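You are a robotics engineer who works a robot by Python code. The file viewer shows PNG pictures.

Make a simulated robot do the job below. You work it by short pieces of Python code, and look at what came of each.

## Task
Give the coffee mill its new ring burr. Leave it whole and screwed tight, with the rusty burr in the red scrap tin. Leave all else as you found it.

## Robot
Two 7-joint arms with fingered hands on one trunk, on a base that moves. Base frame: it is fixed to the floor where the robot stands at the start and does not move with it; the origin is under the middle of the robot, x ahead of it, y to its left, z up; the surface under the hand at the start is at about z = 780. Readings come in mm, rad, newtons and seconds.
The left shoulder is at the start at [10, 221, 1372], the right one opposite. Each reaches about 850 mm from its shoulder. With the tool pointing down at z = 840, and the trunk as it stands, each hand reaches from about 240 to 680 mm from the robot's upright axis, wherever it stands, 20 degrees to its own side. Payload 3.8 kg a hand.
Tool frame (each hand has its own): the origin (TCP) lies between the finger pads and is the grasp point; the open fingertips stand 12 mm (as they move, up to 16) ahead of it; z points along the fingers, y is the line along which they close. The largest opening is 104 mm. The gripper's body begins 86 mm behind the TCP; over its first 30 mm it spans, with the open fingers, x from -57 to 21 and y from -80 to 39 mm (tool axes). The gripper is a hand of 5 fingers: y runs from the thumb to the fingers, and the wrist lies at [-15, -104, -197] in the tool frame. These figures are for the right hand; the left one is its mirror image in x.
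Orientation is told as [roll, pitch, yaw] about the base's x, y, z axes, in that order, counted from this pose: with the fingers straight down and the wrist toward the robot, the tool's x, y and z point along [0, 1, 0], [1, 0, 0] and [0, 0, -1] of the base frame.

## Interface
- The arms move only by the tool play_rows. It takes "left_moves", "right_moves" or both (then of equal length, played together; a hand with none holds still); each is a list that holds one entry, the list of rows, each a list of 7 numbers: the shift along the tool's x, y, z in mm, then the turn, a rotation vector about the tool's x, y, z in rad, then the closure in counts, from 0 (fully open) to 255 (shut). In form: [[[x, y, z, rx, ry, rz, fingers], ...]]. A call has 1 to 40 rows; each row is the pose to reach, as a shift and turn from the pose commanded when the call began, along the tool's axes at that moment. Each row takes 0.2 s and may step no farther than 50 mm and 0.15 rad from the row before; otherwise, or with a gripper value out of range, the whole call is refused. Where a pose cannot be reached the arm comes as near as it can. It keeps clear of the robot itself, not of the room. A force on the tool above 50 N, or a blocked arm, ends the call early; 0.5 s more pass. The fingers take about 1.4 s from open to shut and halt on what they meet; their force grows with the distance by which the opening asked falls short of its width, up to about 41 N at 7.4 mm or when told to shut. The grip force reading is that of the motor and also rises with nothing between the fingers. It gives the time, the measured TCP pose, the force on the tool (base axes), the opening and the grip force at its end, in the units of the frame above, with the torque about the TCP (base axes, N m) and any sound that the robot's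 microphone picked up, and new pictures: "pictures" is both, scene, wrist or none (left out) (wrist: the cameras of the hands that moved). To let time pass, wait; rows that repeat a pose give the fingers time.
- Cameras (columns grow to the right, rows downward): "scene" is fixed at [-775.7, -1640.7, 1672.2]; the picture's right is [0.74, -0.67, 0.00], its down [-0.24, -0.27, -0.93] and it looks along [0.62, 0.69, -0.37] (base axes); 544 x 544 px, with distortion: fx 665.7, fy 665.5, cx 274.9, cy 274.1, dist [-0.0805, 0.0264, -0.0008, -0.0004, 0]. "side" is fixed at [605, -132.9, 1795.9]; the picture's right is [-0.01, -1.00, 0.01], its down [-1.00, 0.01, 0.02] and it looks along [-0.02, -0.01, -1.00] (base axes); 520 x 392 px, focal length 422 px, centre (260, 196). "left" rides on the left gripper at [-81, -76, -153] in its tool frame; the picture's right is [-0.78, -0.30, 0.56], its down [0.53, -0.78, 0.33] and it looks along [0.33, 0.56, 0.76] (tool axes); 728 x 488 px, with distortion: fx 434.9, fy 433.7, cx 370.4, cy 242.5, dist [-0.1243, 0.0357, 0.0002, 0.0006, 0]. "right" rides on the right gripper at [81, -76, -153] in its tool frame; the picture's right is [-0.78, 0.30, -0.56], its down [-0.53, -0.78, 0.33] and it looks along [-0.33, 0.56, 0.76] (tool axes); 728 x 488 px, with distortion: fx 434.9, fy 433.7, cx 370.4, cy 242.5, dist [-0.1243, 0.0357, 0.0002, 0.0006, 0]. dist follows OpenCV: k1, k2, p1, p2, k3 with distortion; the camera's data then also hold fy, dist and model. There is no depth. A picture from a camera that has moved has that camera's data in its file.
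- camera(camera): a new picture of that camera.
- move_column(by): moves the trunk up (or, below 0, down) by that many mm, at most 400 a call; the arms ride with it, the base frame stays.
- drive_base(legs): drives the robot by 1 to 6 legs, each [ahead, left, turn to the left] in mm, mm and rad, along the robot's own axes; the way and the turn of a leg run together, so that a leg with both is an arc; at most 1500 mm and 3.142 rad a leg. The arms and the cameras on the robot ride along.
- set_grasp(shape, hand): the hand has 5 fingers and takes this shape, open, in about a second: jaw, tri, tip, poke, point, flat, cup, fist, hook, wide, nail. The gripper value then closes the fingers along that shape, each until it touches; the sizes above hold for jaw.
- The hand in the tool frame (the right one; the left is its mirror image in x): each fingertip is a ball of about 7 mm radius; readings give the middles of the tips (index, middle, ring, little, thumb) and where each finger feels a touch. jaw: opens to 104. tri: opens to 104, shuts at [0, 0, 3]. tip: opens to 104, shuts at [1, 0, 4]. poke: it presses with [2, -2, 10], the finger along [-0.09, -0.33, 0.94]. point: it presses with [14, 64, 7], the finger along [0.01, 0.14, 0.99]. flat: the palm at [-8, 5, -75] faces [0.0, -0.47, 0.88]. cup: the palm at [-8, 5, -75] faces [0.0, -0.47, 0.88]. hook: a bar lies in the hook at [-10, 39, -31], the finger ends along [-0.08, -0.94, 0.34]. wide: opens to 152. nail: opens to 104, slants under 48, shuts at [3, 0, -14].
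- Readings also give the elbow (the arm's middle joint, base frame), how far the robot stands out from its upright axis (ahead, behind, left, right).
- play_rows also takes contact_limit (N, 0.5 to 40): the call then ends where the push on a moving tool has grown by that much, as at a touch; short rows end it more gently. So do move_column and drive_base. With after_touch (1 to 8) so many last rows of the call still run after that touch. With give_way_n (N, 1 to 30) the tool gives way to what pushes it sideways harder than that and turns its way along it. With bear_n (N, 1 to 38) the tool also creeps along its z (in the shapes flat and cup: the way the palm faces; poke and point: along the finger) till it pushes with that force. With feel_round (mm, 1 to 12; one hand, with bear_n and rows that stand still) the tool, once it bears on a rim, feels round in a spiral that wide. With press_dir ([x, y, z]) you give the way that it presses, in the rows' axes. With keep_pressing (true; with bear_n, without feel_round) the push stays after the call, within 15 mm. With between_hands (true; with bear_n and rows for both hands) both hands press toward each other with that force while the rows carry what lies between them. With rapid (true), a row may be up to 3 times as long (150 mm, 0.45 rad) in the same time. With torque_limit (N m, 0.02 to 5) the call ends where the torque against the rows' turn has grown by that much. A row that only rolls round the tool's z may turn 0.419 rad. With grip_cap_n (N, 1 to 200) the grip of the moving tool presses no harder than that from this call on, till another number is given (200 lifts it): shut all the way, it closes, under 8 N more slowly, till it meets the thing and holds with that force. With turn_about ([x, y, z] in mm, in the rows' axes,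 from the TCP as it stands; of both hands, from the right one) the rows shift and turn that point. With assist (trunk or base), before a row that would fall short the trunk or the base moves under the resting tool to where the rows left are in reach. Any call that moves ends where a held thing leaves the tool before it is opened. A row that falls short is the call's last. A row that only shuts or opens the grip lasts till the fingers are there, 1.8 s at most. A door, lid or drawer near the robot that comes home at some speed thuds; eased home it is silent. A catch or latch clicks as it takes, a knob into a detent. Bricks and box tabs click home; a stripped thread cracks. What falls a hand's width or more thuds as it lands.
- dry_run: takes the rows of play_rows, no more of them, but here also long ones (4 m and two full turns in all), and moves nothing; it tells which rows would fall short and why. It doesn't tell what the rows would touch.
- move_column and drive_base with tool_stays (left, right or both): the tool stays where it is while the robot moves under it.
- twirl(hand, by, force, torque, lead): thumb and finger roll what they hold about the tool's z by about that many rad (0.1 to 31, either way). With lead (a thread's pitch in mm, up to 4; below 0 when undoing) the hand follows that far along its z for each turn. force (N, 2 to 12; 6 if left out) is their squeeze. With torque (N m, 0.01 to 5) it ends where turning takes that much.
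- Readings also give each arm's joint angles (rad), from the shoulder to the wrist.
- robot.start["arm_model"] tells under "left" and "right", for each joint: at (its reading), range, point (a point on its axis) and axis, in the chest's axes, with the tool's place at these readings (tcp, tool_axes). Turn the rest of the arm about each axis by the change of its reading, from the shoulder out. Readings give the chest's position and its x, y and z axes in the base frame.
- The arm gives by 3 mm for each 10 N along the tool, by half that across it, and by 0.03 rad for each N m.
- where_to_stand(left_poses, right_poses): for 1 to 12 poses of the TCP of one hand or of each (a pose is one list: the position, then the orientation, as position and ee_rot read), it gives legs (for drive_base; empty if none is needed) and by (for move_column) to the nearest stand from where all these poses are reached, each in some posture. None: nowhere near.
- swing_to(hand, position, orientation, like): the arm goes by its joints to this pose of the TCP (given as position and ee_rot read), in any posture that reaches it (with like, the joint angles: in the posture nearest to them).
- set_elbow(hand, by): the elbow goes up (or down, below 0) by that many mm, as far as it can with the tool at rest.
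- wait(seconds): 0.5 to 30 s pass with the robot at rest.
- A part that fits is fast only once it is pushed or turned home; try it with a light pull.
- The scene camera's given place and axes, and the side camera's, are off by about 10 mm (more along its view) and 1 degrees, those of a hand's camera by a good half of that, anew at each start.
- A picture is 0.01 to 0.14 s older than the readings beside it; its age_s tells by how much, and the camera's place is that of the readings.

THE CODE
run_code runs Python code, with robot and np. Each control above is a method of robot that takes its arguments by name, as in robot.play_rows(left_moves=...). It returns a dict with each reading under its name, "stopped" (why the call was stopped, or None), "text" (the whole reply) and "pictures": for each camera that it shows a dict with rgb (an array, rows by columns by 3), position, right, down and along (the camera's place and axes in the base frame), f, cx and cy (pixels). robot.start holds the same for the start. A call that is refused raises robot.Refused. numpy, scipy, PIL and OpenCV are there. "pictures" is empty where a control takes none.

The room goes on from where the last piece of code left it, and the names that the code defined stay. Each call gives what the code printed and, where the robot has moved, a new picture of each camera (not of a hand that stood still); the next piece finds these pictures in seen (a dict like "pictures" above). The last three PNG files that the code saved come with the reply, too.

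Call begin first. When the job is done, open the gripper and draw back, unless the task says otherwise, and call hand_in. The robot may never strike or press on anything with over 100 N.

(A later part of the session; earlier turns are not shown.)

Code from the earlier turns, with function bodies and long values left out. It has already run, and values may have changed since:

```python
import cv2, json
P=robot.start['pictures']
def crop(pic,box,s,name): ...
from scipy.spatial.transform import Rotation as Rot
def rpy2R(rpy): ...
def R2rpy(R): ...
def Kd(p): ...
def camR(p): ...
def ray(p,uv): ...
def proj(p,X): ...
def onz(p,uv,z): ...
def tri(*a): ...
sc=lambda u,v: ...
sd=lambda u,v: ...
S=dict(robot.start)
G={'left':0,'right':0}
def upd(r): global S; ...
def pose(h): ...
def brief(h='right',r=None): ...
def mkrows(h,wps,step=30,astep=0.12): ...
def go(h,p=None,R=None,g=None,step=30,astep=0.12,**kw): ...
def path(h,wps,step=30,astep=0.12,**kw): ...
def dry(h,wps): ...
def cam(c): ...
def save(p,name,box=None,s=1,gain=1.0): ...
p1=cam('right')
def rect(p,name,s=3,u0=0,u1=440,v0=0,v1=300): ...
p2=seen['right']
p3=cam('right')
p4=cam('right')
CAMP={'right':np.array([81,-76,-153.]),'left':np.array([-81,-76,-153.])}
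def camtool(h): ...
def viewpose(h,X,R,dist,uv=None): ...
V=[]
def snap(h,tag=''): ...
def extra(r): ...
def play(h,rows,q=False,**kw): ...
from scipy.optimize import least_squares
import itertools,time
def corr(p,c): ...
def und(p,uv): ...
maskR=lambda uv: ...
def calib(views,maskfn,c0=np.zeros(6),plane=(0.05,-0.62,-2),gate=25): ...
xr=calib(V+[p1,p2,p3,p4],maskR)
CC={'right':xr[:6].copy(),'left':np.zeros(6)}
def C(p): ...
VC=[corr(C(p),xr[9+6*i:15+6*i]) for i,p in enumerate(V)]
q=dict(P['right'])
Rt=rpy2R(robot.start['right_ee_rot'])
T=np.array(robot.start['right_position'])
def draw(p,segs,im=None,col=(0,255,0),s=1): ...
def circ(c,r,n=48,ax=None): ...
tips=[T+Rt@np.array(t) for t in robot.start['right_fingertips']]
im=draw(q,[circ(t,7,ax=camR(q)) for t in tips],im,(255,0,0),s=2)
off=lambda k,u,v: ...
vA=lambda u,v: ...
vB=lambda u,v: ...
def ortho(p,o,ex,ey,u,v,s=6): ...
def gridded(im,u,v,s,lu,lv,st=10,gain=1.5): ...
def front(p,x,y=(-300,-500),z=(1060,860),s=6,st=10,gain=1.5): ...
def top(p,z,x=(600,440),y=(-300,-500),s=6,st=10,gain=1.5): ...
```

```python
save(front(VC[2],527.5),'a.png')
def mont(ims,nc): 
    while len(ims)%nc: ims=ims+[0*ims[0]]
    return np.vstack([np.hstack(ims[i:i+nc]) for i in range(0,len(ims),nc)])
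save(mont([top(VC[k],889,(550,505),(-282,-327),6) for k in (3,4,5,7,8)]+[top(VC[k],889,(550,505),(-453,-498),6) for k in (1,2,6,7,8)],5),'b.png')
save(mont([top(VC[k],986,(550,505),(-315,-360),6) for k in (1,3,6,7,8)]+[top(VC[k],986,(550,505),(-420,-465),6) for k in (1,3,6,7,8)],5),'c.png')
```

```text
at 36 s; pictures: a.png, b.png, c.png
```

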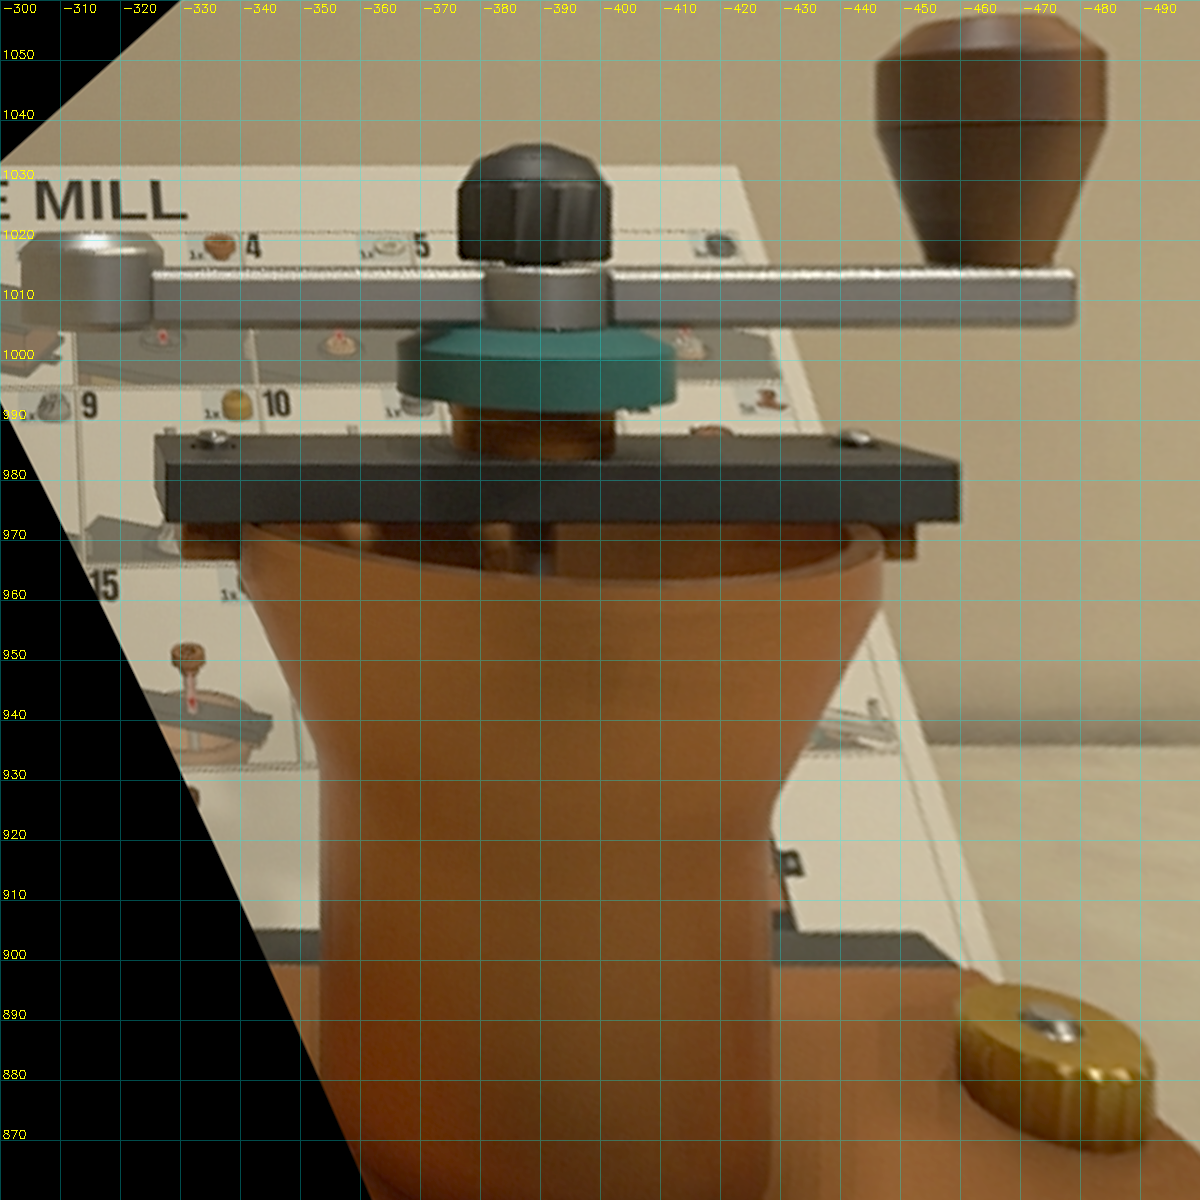

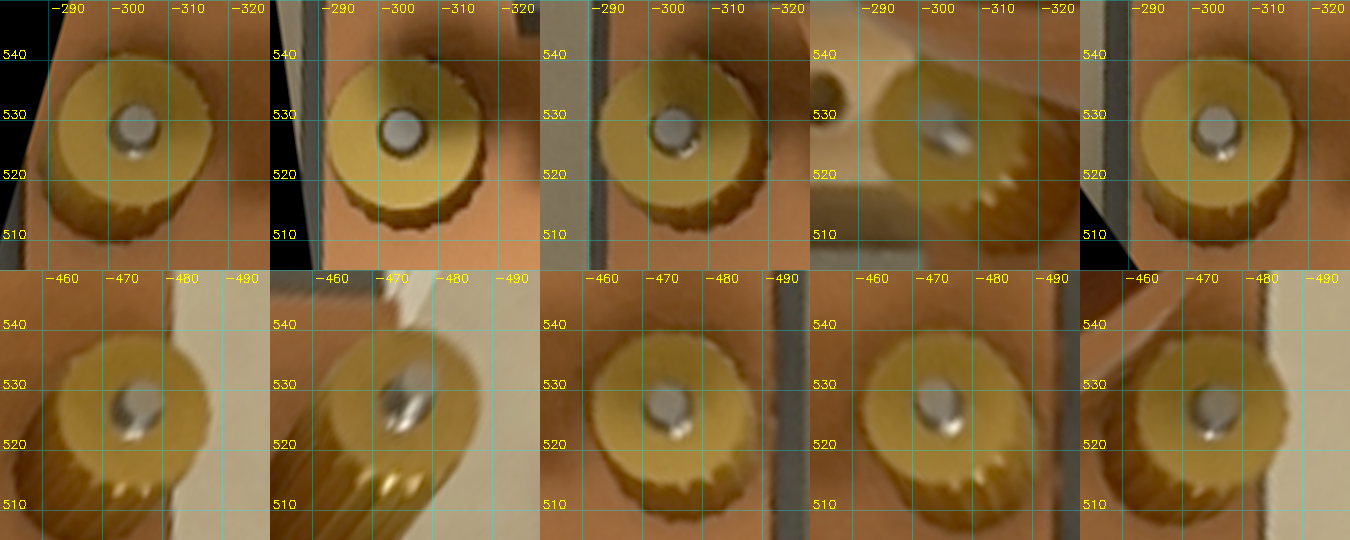

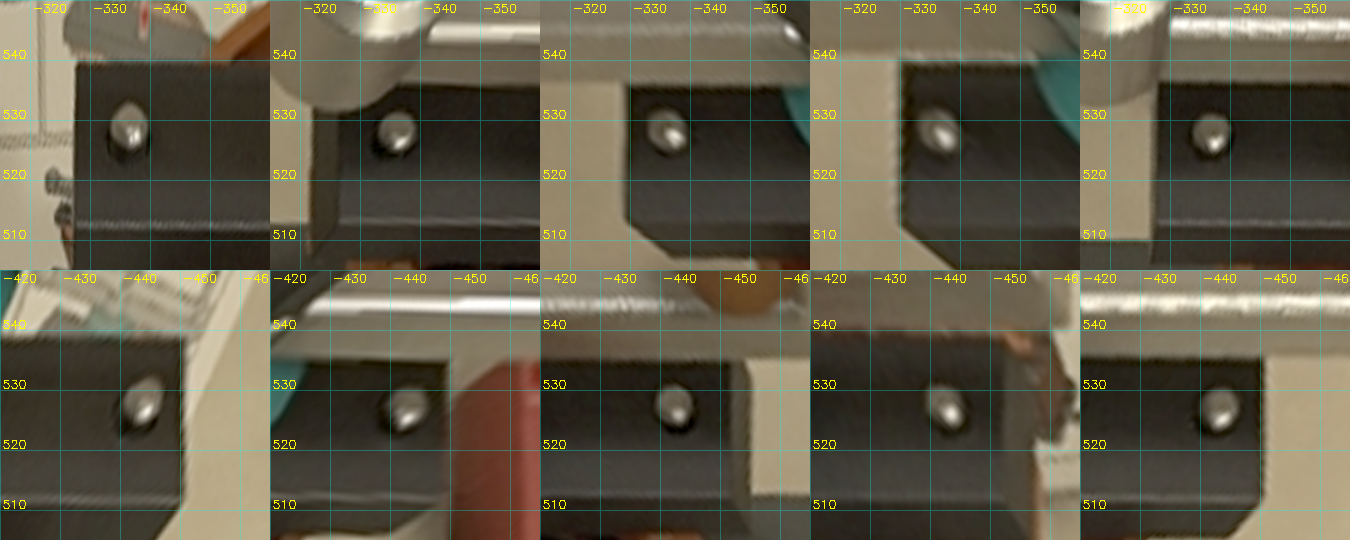

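```python
AX=np.array([527.5,-389.5]); YAW=-0.009
go('right',[400,-600,1130],rpy2R([0,0,0]))
upd(robot.set_grasp(shape='fist',hand='left'))
go('left',[380,-60,1100])
VL=[];ims=[]
for rpy,X,dist,uv in [([0,-0.4,-0.2],[760,-300,900],420,(520,200)),([0,-0.3,-0.9],[760,-330,900],420,(520,200)),([0,-0.7,-0.6],[770,-330,930],450,(540,240)),([0.3,-0.4,0.1],[760,-300,900],420,(520,160)),([-0.3,-0.1,-0.5],[760,-300,900],400,(520,160)),([0,-0.3,0.5],[760,-280,900],400,(540,200))]:
    R=rpy2R(rpy); t=viewpose('left',X,R,dist,uv); print(t)
```

```text
t=37.7 right p=[401.5, -598.5, 1129.3] rot=[0.005, -0.003, 0.0] F=[-0.2, 0.0, 0.1] M=[0.01, 0.0, 0.01] gap=0.0 gf=0.0 stop=None
t=41.0 left p=[381.6, -58.9, 1100.3] rot=[0.001, 0.003, 0.002] F=[-0.2, 0.6, 0.1] M=[0.01, -0.01, 0.02] gap=0.0 gf=0.1 stop=None
[ 575.01 -185.29 1043.67]
[ 701.96 -135.12 1063.32]
[ 603.91 -132.08 1056.62]
[ 528.91 -290.04 1036.72]
[ 688.14  -97.66 1027.88]
[ 569.98 -282.13 1056.22]
at 41 s; pictures: scene, right, left, side
```

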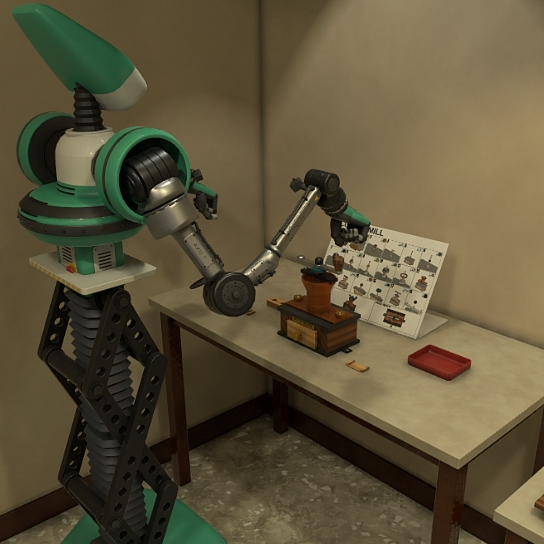

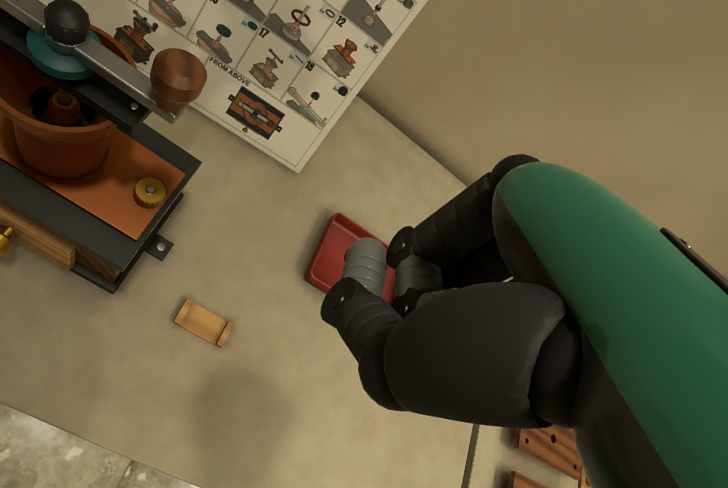

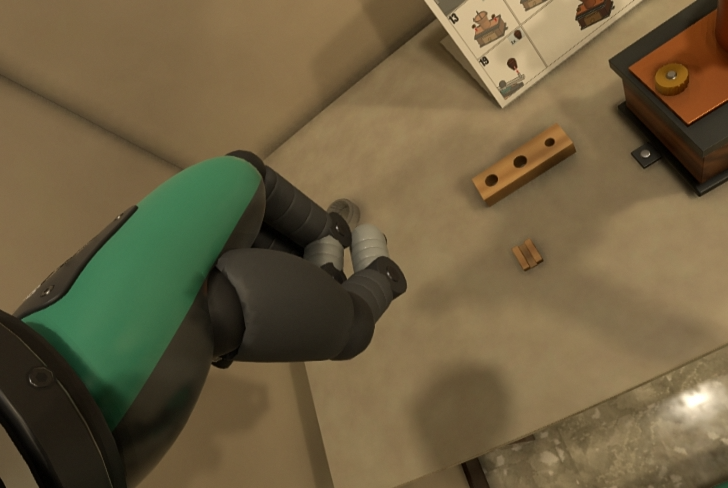

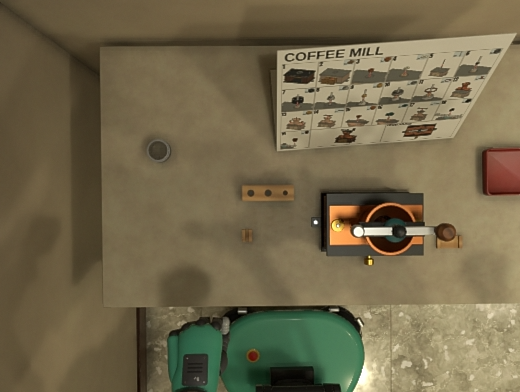

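```python
for rpy,t in [([0,-0.4,-0.2],[560,-185,1090]),([0,-0.3,-0.8],[620,-110,1090]),([0,-0.7,-0.6],[600,-130,1090]),([0.3,-0.4,0.1],[520,-260,1120]),([-0.2,-0.1,-0.6],[600,-110,1060])]:
    go('left',t,rpy2R(rpy)); VL.append(snap('left','cal'))
save(mont([p['rgb'][:,250:] for p in VL],3),'a.png',gain=1.4)
def sheetpts(p,c0,ref,maskfn):
    # match rectified patches against a reference rectification
    pass
import inspect
_corr=corr
def calib2(fixed,views,maskfn,plane):
    sift=cv2.SIFT_create(3000,contrastThreshold=0.02)
    def feat(p,mf):
        g=cv2.cvtColor(p['rgb'],cv2.COLOR_RGB2GRAY); g=cv2.resize(g,None,fx=2,fy=2,interpolation=cv2.INTER_CUBIC)
        k,d=sift.detectAndCompute(g,None); uv=(np.array([a.pt for a in k])+0.25)/2-0.5
        m=mf(uv); return uv[m],d[m],und(p,uv[m])
    nn0=np.array([1,plane[0],plane[1]]);bf=cv2.BFMatcher();XS=[];US=[];IS=[]
    FF=[feat(p,maskR) for p in fixed]
    for j,p in enumerate(views):
        Fj=feat(p,maskfn)
        for ci,Fi in zip(fixed,FF):
            ms=[a for a,b in bf.knnMatch(Fi[1],Fj[1],k=2) if a.distance<0.75*b.distance]
            if len(ms)<12: continue
            a=Fi[2][[m.queryIdx for m in ms]]; b=Fj[2][[m.trainIdx for m in ms]]
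            d=np.c_[a,np.ones(len(a))]@camR(ci).T; o=ci['position']; X=o+d*((plane[2]-(o-[780,-400,900])@nn0)/(d@nn0))[:,None]
            Xc=(X-p['position'])@camR(p); ok=(np.linalg.norm(Xc[:,:2]/Xc[:,2:]-b,axis=1)*435<30)&(X[:,2]>780)&(X[:,2]<1040)&(X[:,1]<-165)&(X[:,1]>-620)
            a,b,X=a[ok],b[ok],X[ok]
            if len(a)<12: continue
            H,inl=cv2.findHomography(a,b,cv2.RANSAC,1.0/435)
            if H is None or inl.sum()<12: continue
            for t in np.where(inl.ravel())[0]: XS.append(X[t]);US.append(b[t]);IS.append(j)
    XS,US,IS=map(np.array,(XS,US,IS));n=len(views)
    def res(x):
        cs=[corr(corr(p,x[:6]),x[6+6*i:12+6*i]) for i,p in enumerate(views)]
        Rs=np.array([camR(c) for c in cs]);Ts=np.array([c['position'] for c in cs])
        Xc=np.einsum('nji,nj->ni',Rs[IS],XS-Ts[IS]); e=(Xc[:,:2]/Xc[:,2:]-US)*435/0.4
        return np.r_[e.ravel()*0.3,(x[6:].reshape(-1,6)/[0.001,0.001,0.001,0.3,0.3,0.3]).ravel(),x[:3]/0.012,x[3:6]/10]
    s=least_squares(res,np.zeros(6+6*n),x_scale='jac'); e=s.fun[:2*len(IS)]*0.4/0.3
    print(np.bincount(IS),'rms',np.sqrt((e**2).mean()),s.x[:3]*1e3,s.x[3:6]); print(s.x[6:].reshape(-1,6)*[1e3,1e3,1e3,1,1,1]); return s.x
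maskL=lambda uv:maskR(np.c_[740-uv[:,0],uv[:,1]])
xl=calib2(VC,VL,maskL,xr[6:9]); CC['left']=xl[:6].copy()
```

```text
t=43.2 left p=[558.3, -185.3, 1089.4] rot=[0.004, -0.399, -0.197] F=[0.0, -0.2, 0.3] M=[0.06, 0.01, 0.0] gap=0.0 gf=0.0 stop=None
t=45.0 left p=[621.4, -111.1, 1090.3] rot=[0.0, -0.305, -0.801] F=[-0.2, 0.1, -1.0] M=[0.01, 0.01, 0.03] gap=0.0 gf=0.1 stop=None
t=46.3 left p=[600.4, -130.7, 1089.7] rot=[-0.002, -0.705, -0.603] F=[0.5, 0.1, -0.3] M=[-0.01, 0.0, 0.01] gap=0.0 gf=0.1 stop=None
t=48.4 left p=[518.9, -257.9, 1120.3] rot=[0.302, -0.396, 0.099] F=[-0.4, -0.1, 0.0] M=[0.0, -0.02, -0.03] gap=0.0 gf=0.0 stop=None
t=50.8 left p=[600.3, -111.7, 1061.2] rot=[-0.198, -0.104, -0.6] F=[-0.7, -0.3, 0.3] M=[0.03, 0.02, 0.02] gap=0.0 gf=0.1 stop=None
[3251 1500 1973 1799 1395] rms 0.2814208860009983 [-4.51  3.73 -2.66] [-0.28  4.61 -8.22]
[[-0.35 -0.06  0.84  0.4  -0.11  0.28]
 [-0.78  0.14 -0.45 -0.05  0.51 -0.  ]
 [-0.29  1.83  0.87  0.31  0.1  -0.19]
 [ 0.2  -2.07 -1.35 -0.64 -0.27 -0.26]
 [ 1.18  0.18  0.07 -0.01 -0.23  0.17]]
at 51 s; pictures: scene, left, side, a.png
```

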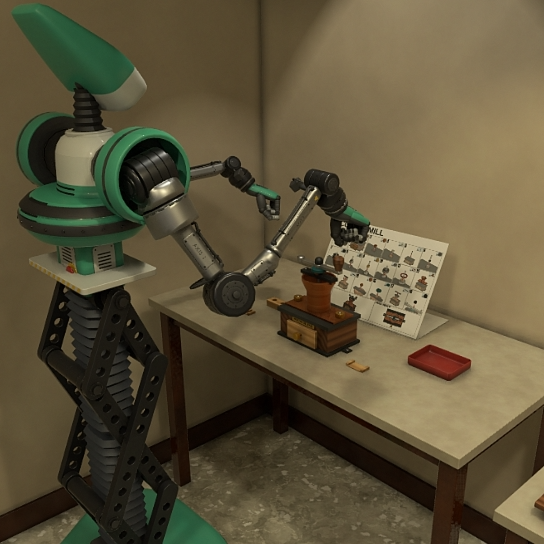

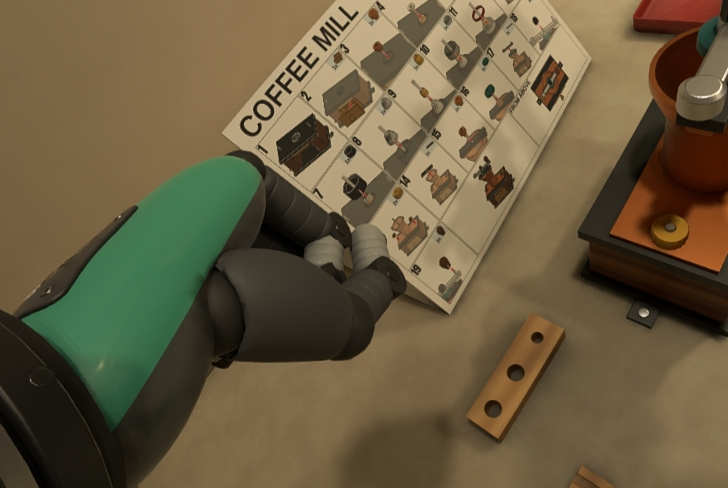

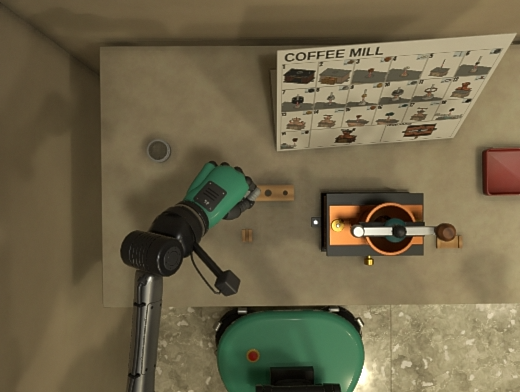

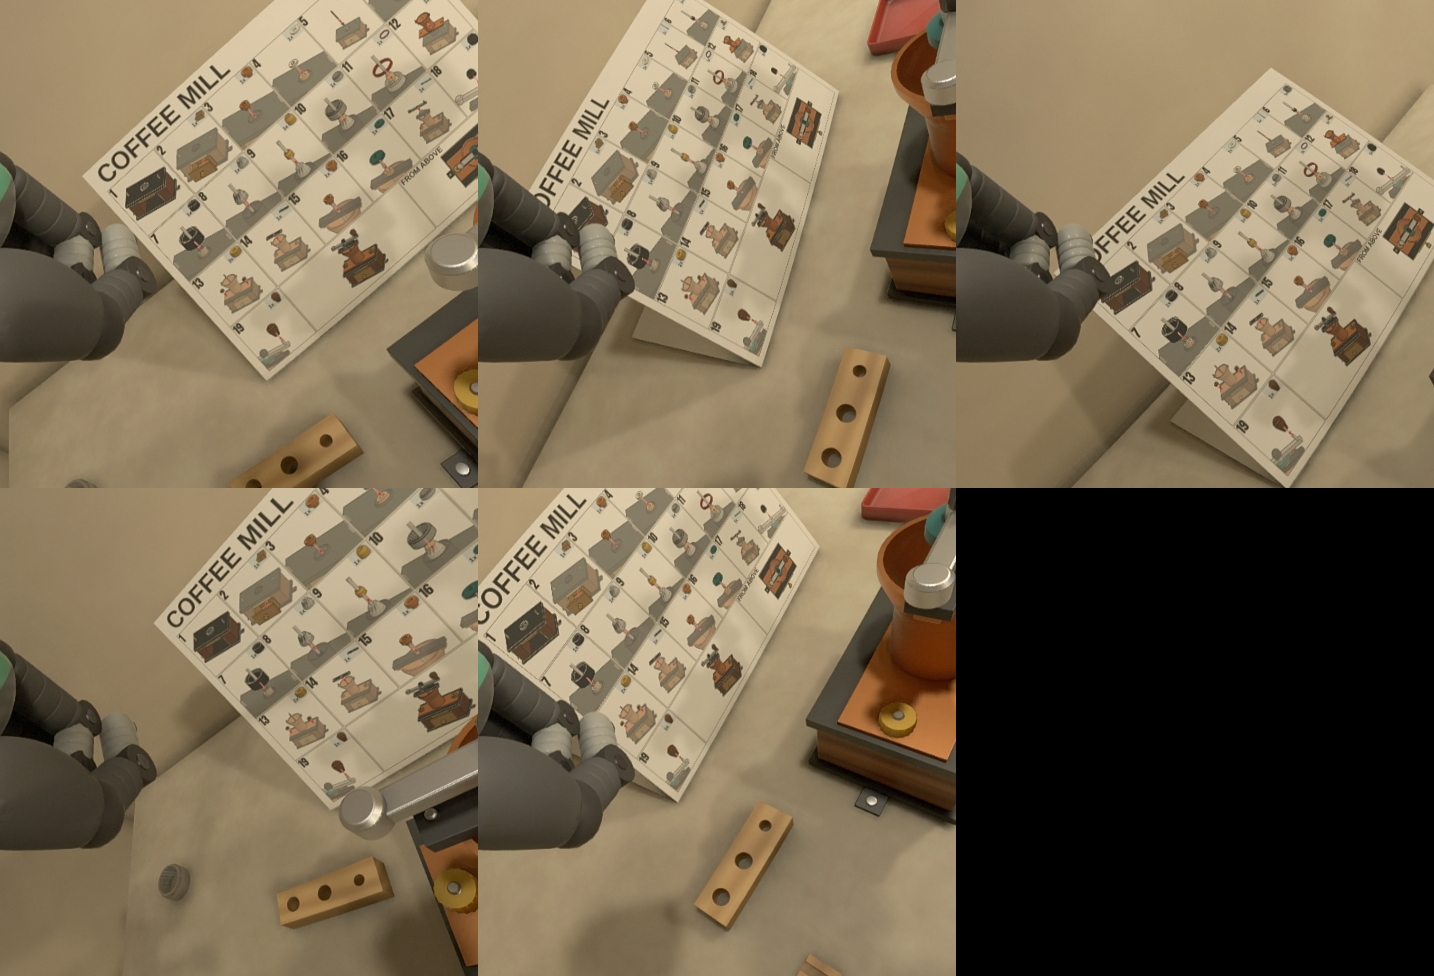

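```python
R=rpy2R([0,-0.95,-0.85]); t=viewpose('left',[527.5,-389.5,1000],R,290,(540,230)); print(t, t+R@CAMP['left'])
dry('left',[(t,R)])
for sh in ['tri','nail','tip']:
    upd(robot.set_grasp(shape=sh,hand='right')); G['right']=0; print(sh,S['right_finger_gap'],S['right_fingertips'])
    for g in [100,150,200,255]:
        go('right',g=g,q=True); print('  ',g,S['right_finger_gap'],S['right_fingertips'])
```

```text
[ 508.34 -251.07 1024.58] [ 336.18 -177.81 1051.76]
every row is in reach
left fingertips at the last pose, as now bent (base frame): [[471.0, -216.0, 1054.0], [482.0, -205.0, 1052.0], [490.0, -192.0, 1053.0], [496.0, -180.0, 1055.0], [489.0, -259.0, 1050.0]]
tri 96.0 [[9.4, 57.1, 4.2], [-9.7, 54.2, 4.8], [-25.5, -8.4, -57.0], [-36.1, -9.0, -64.0], [1.6, -57.4, 1.7]]
   100 62.7 [[8.6, 39.2, 3.7], [-8.6, 39.7, 3.4], [-24.6, -6.6, -55.5], [-35.7, -7.3, -61.9], [0.3, -39.0, 3.5]]
   150 42.9 [[9.6, 26.9, 3.5], [-9.1, 28.7, 2.9], [-24.6, -6.6, -55.5], [-36.5, -8.1, -62.4], [-0.4, -27.9, 2.5]]
   200 21.1 [[7.6, 16.1, 4.6], [-8.4, 15.6, 2.9], [-25.4, -7.5, -55.8], [-36.3, -8.0, -61.9], [0.9, -13.2, 0.5]]
   255 0.2 [[10.9, 0.4, 2.0], [-10.0, -3.8, -0.2], [-25.5, -6.7, -57.7], [-36.6, -7.7, -64.1], [1.1, 7.5, -1.7]]
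nail 92.8 [[1.8, 55.0, 3.0], [-9.3, -4.6, -46.5], [-25.5, -7.4, -56.8], [-36.3, -8.3, -62.9], [-1.4, -50.0, 4.3]]
   100 63.2 [[-0.1, 38.3, -2.4], [-9.3, -4.6, -46.5], [-25.2, -6.8, -53.9], [-37.0, -7.8, -61.0], [0.0, -39.8, -3.0]]
   150 42.3 [[1.6, 27.8, -14.1], [-9.3, -4.6, -46.5], [-25.2, -6.8, -53.9], [-36.0, -8.3, -61.7], [1.5, -28.7, -14.6]]
   200 21.0 [[3.2, 16.9, -14.4], [-10.3, -4.8, -48.1], [-25.1, -6.8, -55.7], [-37.0, -8.3, -62.3], [2.2, -18.7, -14.6]]
   255 0.0 [[4.1, 4.7, -13.5], [-10.3, -4.8, -48.1], [-24.5, -7.7, -54.3], [-36.5, -8.3, -62.0], [2.4, -7.0, -14.8]]
tip 98.3 [[0.3, 55.5, 3.3], [-10.3, -4.8, -48.1], [-24.5, -7.7, -54.3], [-36.5, -8.3, -62.0], [0.5, -58.2, 2.7]]
   100 61.5 [[-0.1, 37.5, 4.8], [-8.6, -3.8, -46.9], [-24.5, -7.7, -54.3], [-36.1, -7.5, -62.6], [-0.7, -39.1, 3.6]]
   150 42.5 [[0.1, 28.5, 4.5], [-8.6, -3.8, -46.9], [-24.8, -7.0, -55.8], [-36.4, -7.9, -62.0], [0.0, -29.6, 2.4]]
   200 22.2 [[1.1, 17.2, 4.6], [-8.6, -3.8, -46.9], [-24.8, -6.6, -54.6], [-36.4, -7.9, -62.0], [0.2, -17.0, 3.2]]
   255 0.0 [[2.0, 4.5, 4.1], [-8.1, -4.5, -47.4], [-25.0, -7.0, -56.0], [-35.8, -8.4, -62.5], [-0.1, -4.8, 2.3]]
at 70 s; pictures: scene, side
```

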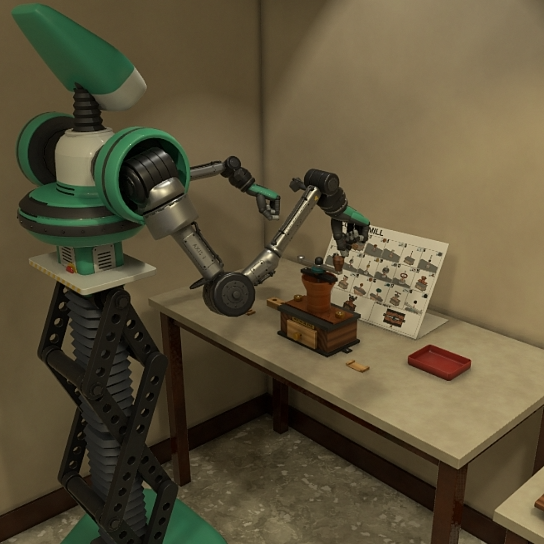

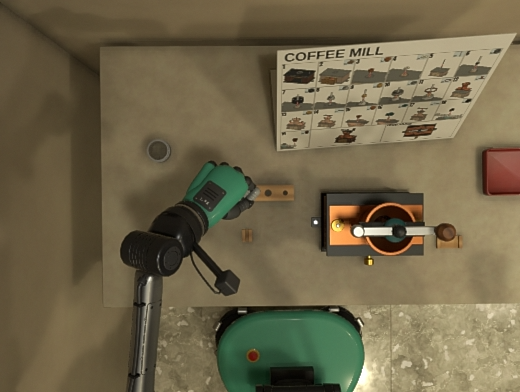

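```python
RL=rpy2R([0,-0.95,-0.85]); tL=viewpose('left',[527.5,-389.5,1010],RL,315,(540,230)); print(tL)
go('left',tL,RL)
RD=rpy2R([0,0,YAW])
def fine(h,p,R,tol=0.35,n=3,**kw):
    for i in range(n):
        pc,Rc=pose(h)
        if np.linalg.norm(pc-p)<tol and np.linalg.norm(Rot.from_matrix(Rc.T@R).as_rotvec())<0.004: break
        go(h,p,R,q=True,**kw)
    brief(h)
path('right',[([527.5,-389.5,1130],RD,150),([527.5,-389.5,1060],RD,150)])
fine('right',[527.5,-389.5,1060],RD)
pl=snap('left'); pr=snap('right')
save(pl,'a.png',(370,50,728,400),3,1.4); save(pr,'b.png',(200,150,560,488),3,1.4)
print(S['right_joint angles'],S['right_elbow'],S['right_fingertips'])
```

```text
[ 491.85 -232.82 1039.05]
t=72.3 left p=[491.7, -232.1, 1038.0] rot=[-0.008, -0.942, -0.844] F=[0.0, -0.4, -0.1] M=[0.02, 0.01, 0.03] gap=0.0 gf=0.1 stop=None
t=75.1 right p=[527.9, -387.4, 1058.3] rot=[-0.006, 0.002, -0.009] F=[0.2, -0.5, -0.3] M=[0.01, -0.01, -0.01] gap=41.7 gf=0.1 stop=None
t=77.2 right p=[528.6, -390.4, 1059.1] rot=[0.002, -0.002, -0.009] F=[0.4, 0.0, 0.2] M=[-0.01, 0.01, 0.0] gap=41.7 gf=0.0 stop=None
[0.635, 0.223, -0.431, 1.466, 0.197, -1.365, 0.412] [133.0, -523.0, 1155.8] [[-0.4, 28.4, 4.3], [-8.9, -3.1, -47.7], [-24.7, -7.1, -55.2], [-36.3, -9.3, -62.0], [-0.2, -30.2, 2.8]]
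at 77 s; pictures: scene, right, left, side, a.png, b.png
```

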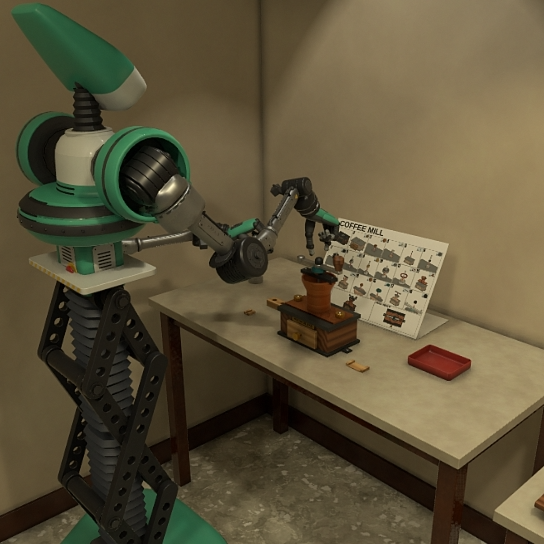

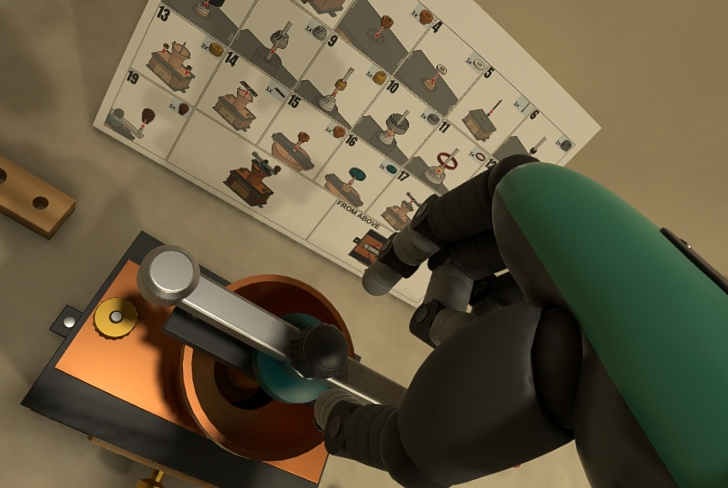

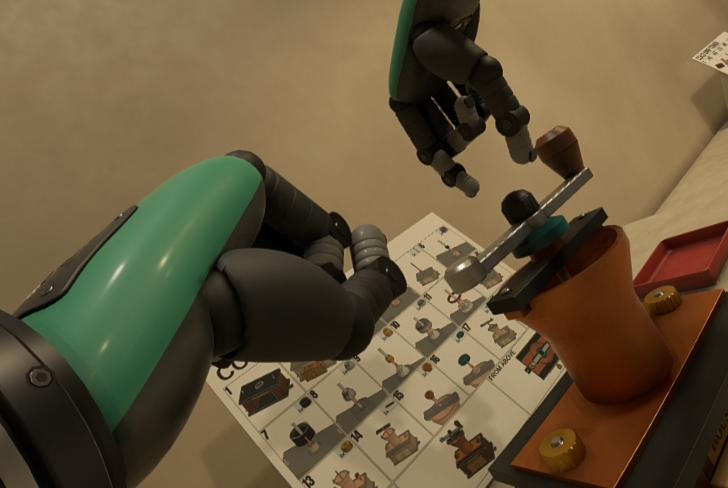

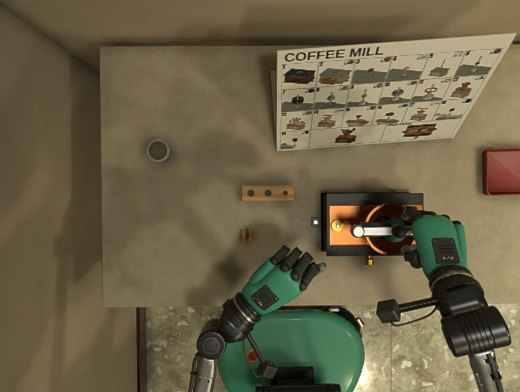

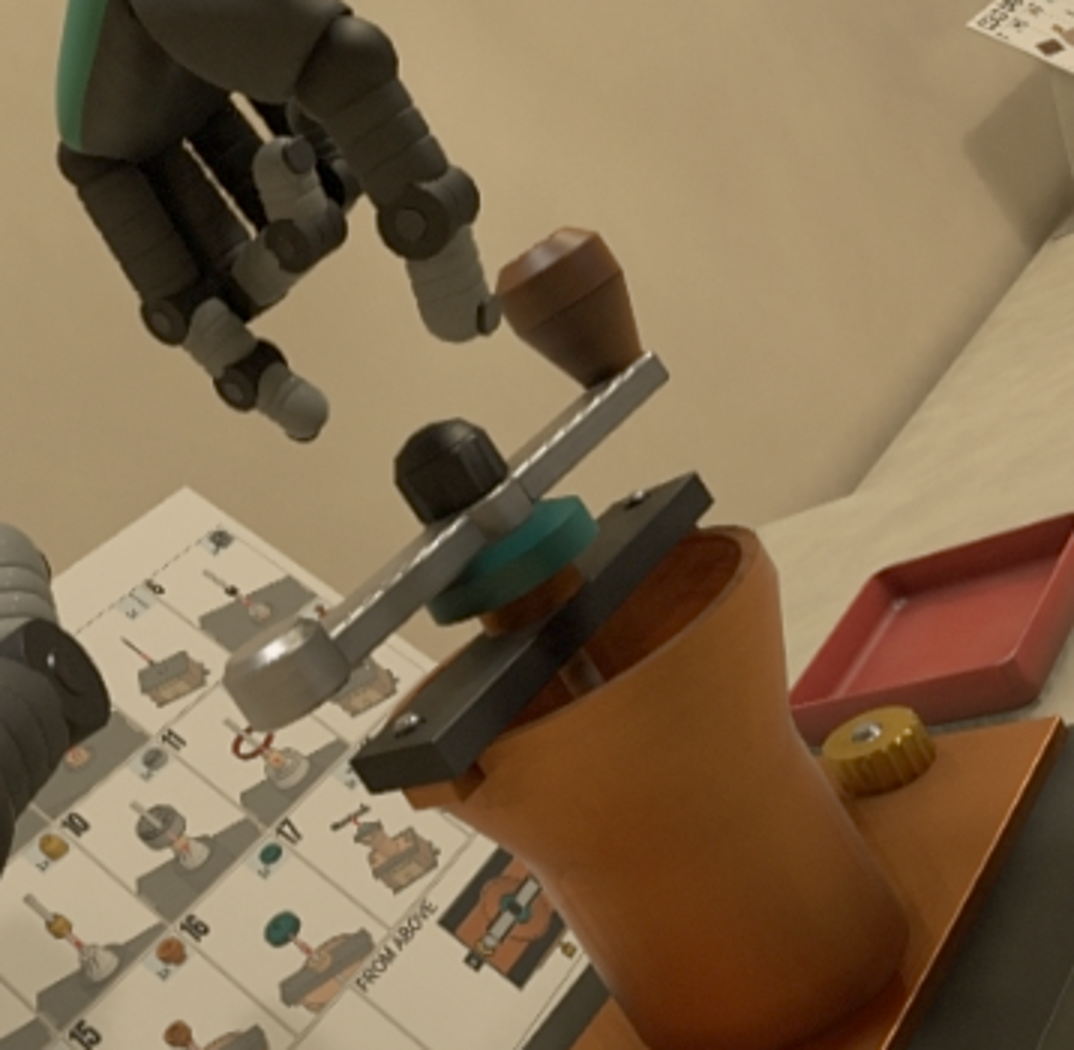

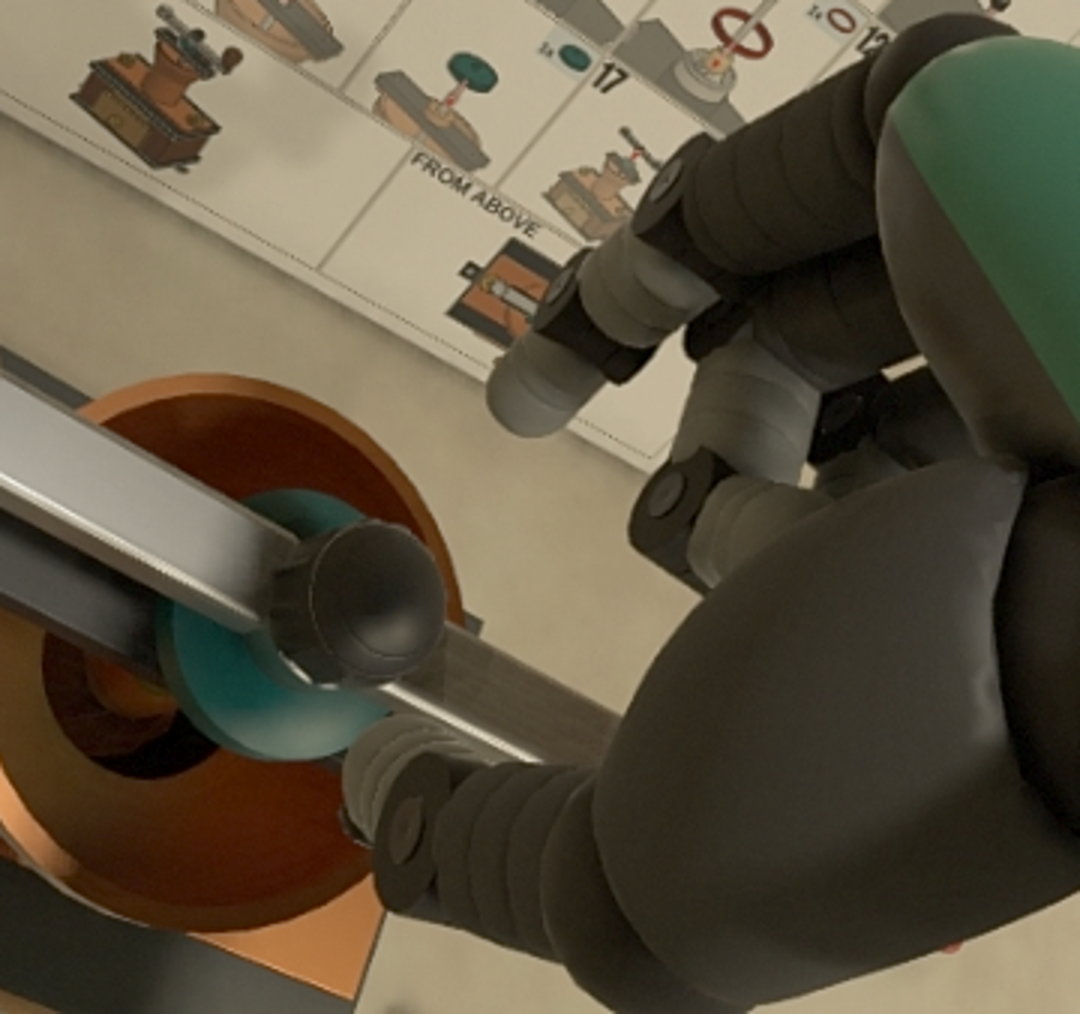

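```python
def sideview(p,X,w=40,z=None,s=7,st=10,gain=1.5):
    X=np.array(X,float); d=X-p['position']; d[2]=0; d/=np.linalg.norm(d); ex=np.array([d[1],-d[0],0])
    z=z or (X[2]+w,X[2]-w); u=(-w,w); v=(-z[0],-z[1])
    im=gridded(ortho(p,[X[0],X[1],0],ex,[0,0,-1],u,v,s),u,v,s,lambda a:'%d'%a,lambda a:'%d'%-a,st,gain)
    cv2.putText(im,'right=(%.2f,%.2f)'%(ex[0],ex[1]),(5,im.shape[0]-5),0,0.5,(255,255,255),1); return im
def step(h,d,g=None,hold=0,**kw):
    R=pose(h)[1]; g=G[h] if g is None else g
    return play(h,[[*map(float,R.T@np.array(d,float)),0,0,0,g]]*(1+hold),**kw)
for d in [[0,0.5,0]]*4+[[0,-0.5,0]]*4+[[-0.5,0,0]]*4+[[0,0,0]]*2:
    step('right',d,q=True); print(d,S['right_position'],S['right_ee_rot'],S['time_s'])
save(np.hstack([sideview(C(pl),[*AX,1030],50),top(C(pr),1029,(577.5,477.5),(-339.5,-439.5),7)]),'a.png')
```

```text
[0, 0.5, 0] [528.1, -388.4, 1059.7] [0.004, -0.002, -0.009] 77.6
[0, 0.5, 0] [528.1, -388.4, 1059.8] [0.004, -0.002, -0.009] 77.9
[0, 0.5, 0] [528.1, -388.3, 1059.8] [0.004, -0.002, -0.009] 78.2
[0, 0.5, 0] [527.4, -388.5, 1059.9] [0.004, -0.002, -0.009] 78.6
[0, -0.5, 0] [527.4, -388.5, 1059.4] [0.004, -0.002, -0.009] 79.0
[0, -0.5, 0] [527.5, -388.4, 1059.5] [0.004, -0.002, -0.009] 79.3
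[0, -0.5, 0] [529.0, -389.3, 1059.9] [0.004, -0.002, -0.009] 79.7
[0, -0.5, 0] [529.0, -389.4, 1059.8] [0.004, -0.002, -0.009] 80.0
[-0.5, 0, 0] [527.3, -390.3, 1059.0] [0.004, -0.002, -0.009] 80.5
[-0.5, 0, 0] [527.5, -388.6, 1059.0] [0.004, -0.002, -0.009] 81.0
[-0.5, 0, 0] [527.4, -389.2, 1059.9] [0.004, -0.002, -0.009] 81.4
[-0.5, 0, 0] [525.1, -390.4, 1061.2] [0.004, -0.002, -0.009] 82.1
[0, 0, 0] [525.3, -390.5, 1060.7] [0.004, -0.002, -0.009] 82.4
[0, 0, 0] [525.3, -390.4, 1060.8] [0.004, -0.002, -0.009] 82.7
at 83 s; pictures: scene, side, a.png
```

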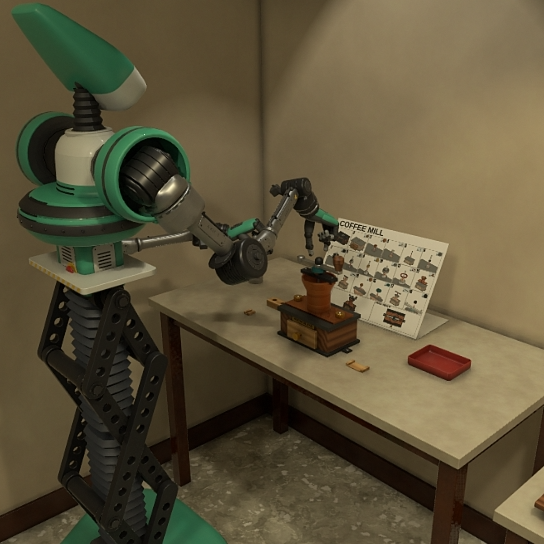

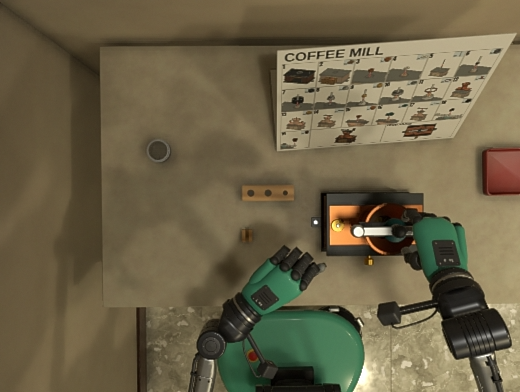

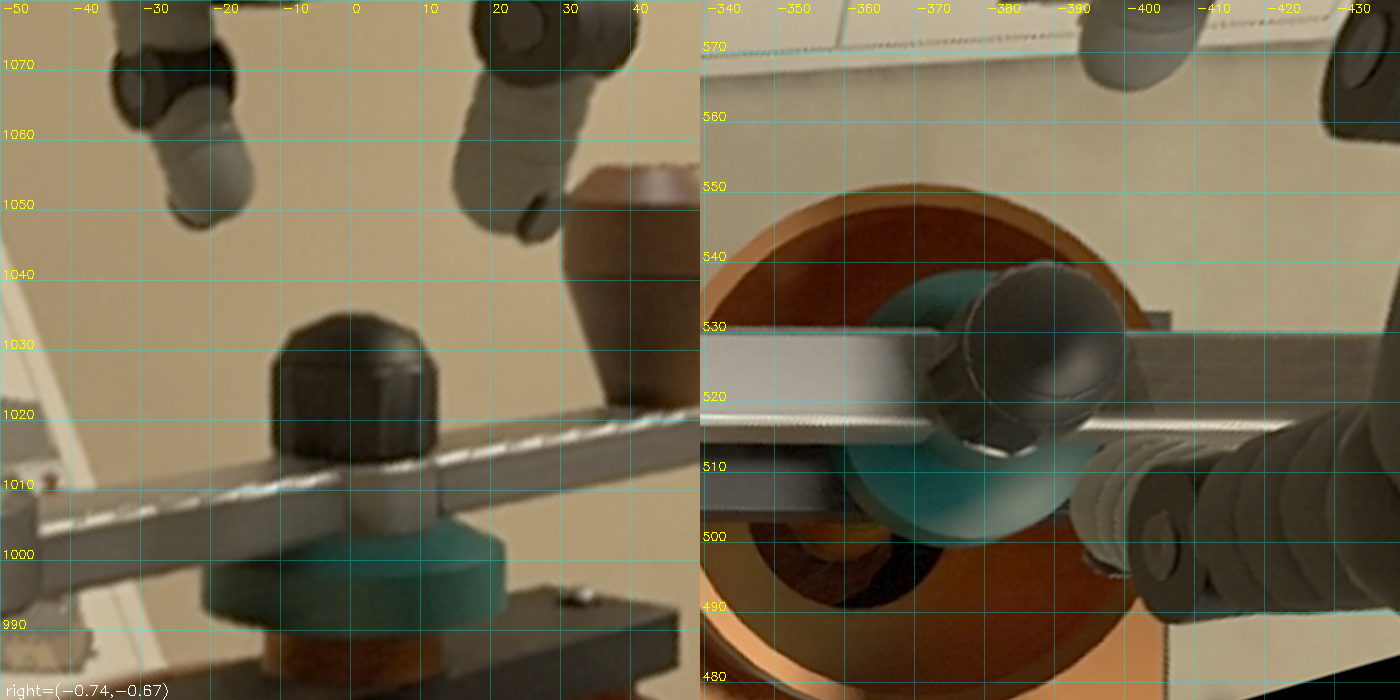

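```python
CMD={h:pose(h) for h in ('left','right')}
def resync(h): CMD[h]=pose(h)
def mkrows(h,wps,step=30,astep=0.12):
    p0,Ra=CMD[h]; rows=[]; pc,Rc,gc=p0,Ra,G[h]
    for wp in wps:
        p=pc if wp[0] is None else np.array(wp[0],float); R=Rc if (len(wp)<2 or wp[1] is None) else wp[1]; g=gc if (len(wp)<3 or wp[2] is None) else wp[2]
        rv=Rot.from_matrix(Rc.T@R).as_rotvec()
        n=int(max(1,np.ceil(np.linalg.norm(p-pc)/step-1e-6),np.ceil(np.linalg.norm(rv)/astep)))
        for i in range(1,n+1):
            s=i/n; pi=pc+(p-pc)*s; Ri=Rc@Rot.from_rotvec(rv*s).as_matrix()
            rows.append([*map(float,Ra.T@(pi-p0)),*map(float,Rot.from_matrix(Ra.T@Ri).as_rotvec()),float(g)])
        pc,Rc,gc=p,R,g
    return rows
def play(h,rows,q=False,**kw):
    p0,Ra=CMD[h]; r=upd(robot.play_rows(**{h+'_moves':[rows]},**kw)); G[h]=rows[-1][6]
    pp=p0+Ra@np.array(rows[-1][:3]); Rp=Ra@Rot.from_rotvec(rows[-1][3:6]).as_matrix(); pm,Rm=pose(h); F=np.array(S[h+'_ft_force'])
    pe=pm-(F*[0.15,0.15,0.3] if np.linalg.norm(F)>2.5 else 0)
    special=any(k in kw for k in('bear_n','give_way_n','assist')) or r['stopped'] or 'out of reach' in r['text']
    if special or np.linalg.norm(pe-pp)>4: CMD[h]=(pe,Rm if special else Rp)
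    else:
        a=0.3 if np.linalg.norm(F)<2.5 else 0.0
        CMD[h]=(pp+a*(pm-pp),Rp@Rot.from_rotvec(a*Rot.from_matrix(Rp.T@Rm).as_rotvec()).as_matrix())
    if not q: brief(h)
    extra(r); return r
def step(h,d,g=None,hold=0,**kw):
    R=CMD[h][1]; g=G[h] if g is None else g
    return play(h,[[*map(float,R.T@np.array(d,float)),0,0,0,float(g)]]*(1+hold),**kw)
def gcount(w): return float(np.clip(255*(1-w/103.),0,255))
def twirl(h,**kw):
    r=upd(robot.twirl(hand=h,**kw)); resync(h); G[h]=gcount(S[h+'_finger_gap']); brief(h); extra(r); return r
def look(X,w=45,zt=None,name='a.png',s=7):
    global pl,pr
    pl=snap('left'); pr=snap('right'); X=np.array(X,float)
    a=sideview(C(pl),X,w,s=s); b=top(C(pr),X[2] if zt is None else zt,(X[0]+w,X[0]-w),(X[1]+w,X[1]-w),s)
    n=min(len(a),len(b)); im=np.hstack([a[:n],b[:n]])
    if name: save(im,name)
    return im
go('right',[*AX,1050],RD,step=5)
go('right',[*AX,1027],RD,step=5,contact_limit=4)
look([*AX,1028])
r=twirl('right',by=-3.1,force=8,lead=-1.5); print(r['text'])
look([*AX,1028],name='b.png')
```

```text
t=83.7 right p=[529.7, -389.1, 1048.6] rot=[-0.004, 0.002, -0.008] F=[0.5, 0.2, 0.2] M=[-0.04, 0.01, 0.02] gap=41.7 gf=0.0 stop=None
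t=85.0 right p=[527.7, -390.2, 1026.7] rot=[-0.004, 0.004, -0.008] F=[0.0, -0.3, -0.9] M=[0.02, 0.0, -0.01] gap=41.7 gf=0.0 stop=None
t=104.1 right p=[527.4, -396.5, 1041.0] rot=[-0.003, -0.001, 0.998] F=[0.6, 0.3, 0.0] M=[-0.02, 0.02, 0.02] gap=23.6 gf=0.1 stop=None
  >> right_touch: [[2.5, 15.3, 7.6], -, -, -, -]
  >> fingers rolled: -3.107
  >> strokes: 2
time_s: 104.1
left_position: [491.9, -231.9, 1037.5]
left_ee_rot: [-0.011, -0.942, -0.842]
left_ft_force: [-0.1, 0.5, 0.0]
left_mean force: [0.05, 0.01, -0.05]
left_moment: [0.01, 0.01, -0.01]
left_finger_gap: 0.0
left_grip_force: 0.1
left_shape: fist
left_fingertips: [[-5.5, -5.2, -57.4], [10.1, -7.8, -56.8], [24.6, -8.4, -62.7], [37.3, -10.5, -66.6], [-18.8, 17.8, -19.6]]
left_joint angles: [0.237, 0.155, -0.262, 1.384, 1.799, -0.63, -1.578]
left_elbow: [33.5, 10.2, 1095.9]
right_position: [527.4, -396.5, 1041.0]
right_ee_rot: [-0.003, -0.001, 0.998]
right_ft_force: [0.6, 0.3, 0.0]
right_mean force: [0.62, -0.03, 0.76]
right_moment: [-0.02, 0.02, 0.02]
right_finger_gap: 23.6
right_grip_force: 0.1
right_shape: tip
right_fingertips: [[-0.3, 19.1, 4.0], [-9.0, -4.2, -47.3], [-24.7, -7.1, -55.2], [-35.2, -8.0, -62.4], [0.4, -20.0, 3.1]]
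right_touch: [[2.5, 15.3, 7.6], -, -, -, -]
right_joint angles: [0.799, 0.311, -0.417, 1.103, 0.97, -1.316, -0.794]
right_elbow: [160.4, -548.3, 1195.1]
trunk travel left (down, up): [-442.0, 14.0]
robot x, y, heading: [-74.2, -251.7, 0.004]
stands out: [663.0, 390.0, 351.0, 368.0]
chest position: [-98.3, -249.5, 1371.1]
chest axes: [[1.0, 0.0018, -0.0013], [-0.0018, 1.0, -0.0001], [0.0013, 0.0001, 1.0]]
fingers rolled: -3.107
strokes: 2
at 104 s; pictures: scene, right, side, a.png, b.png
```

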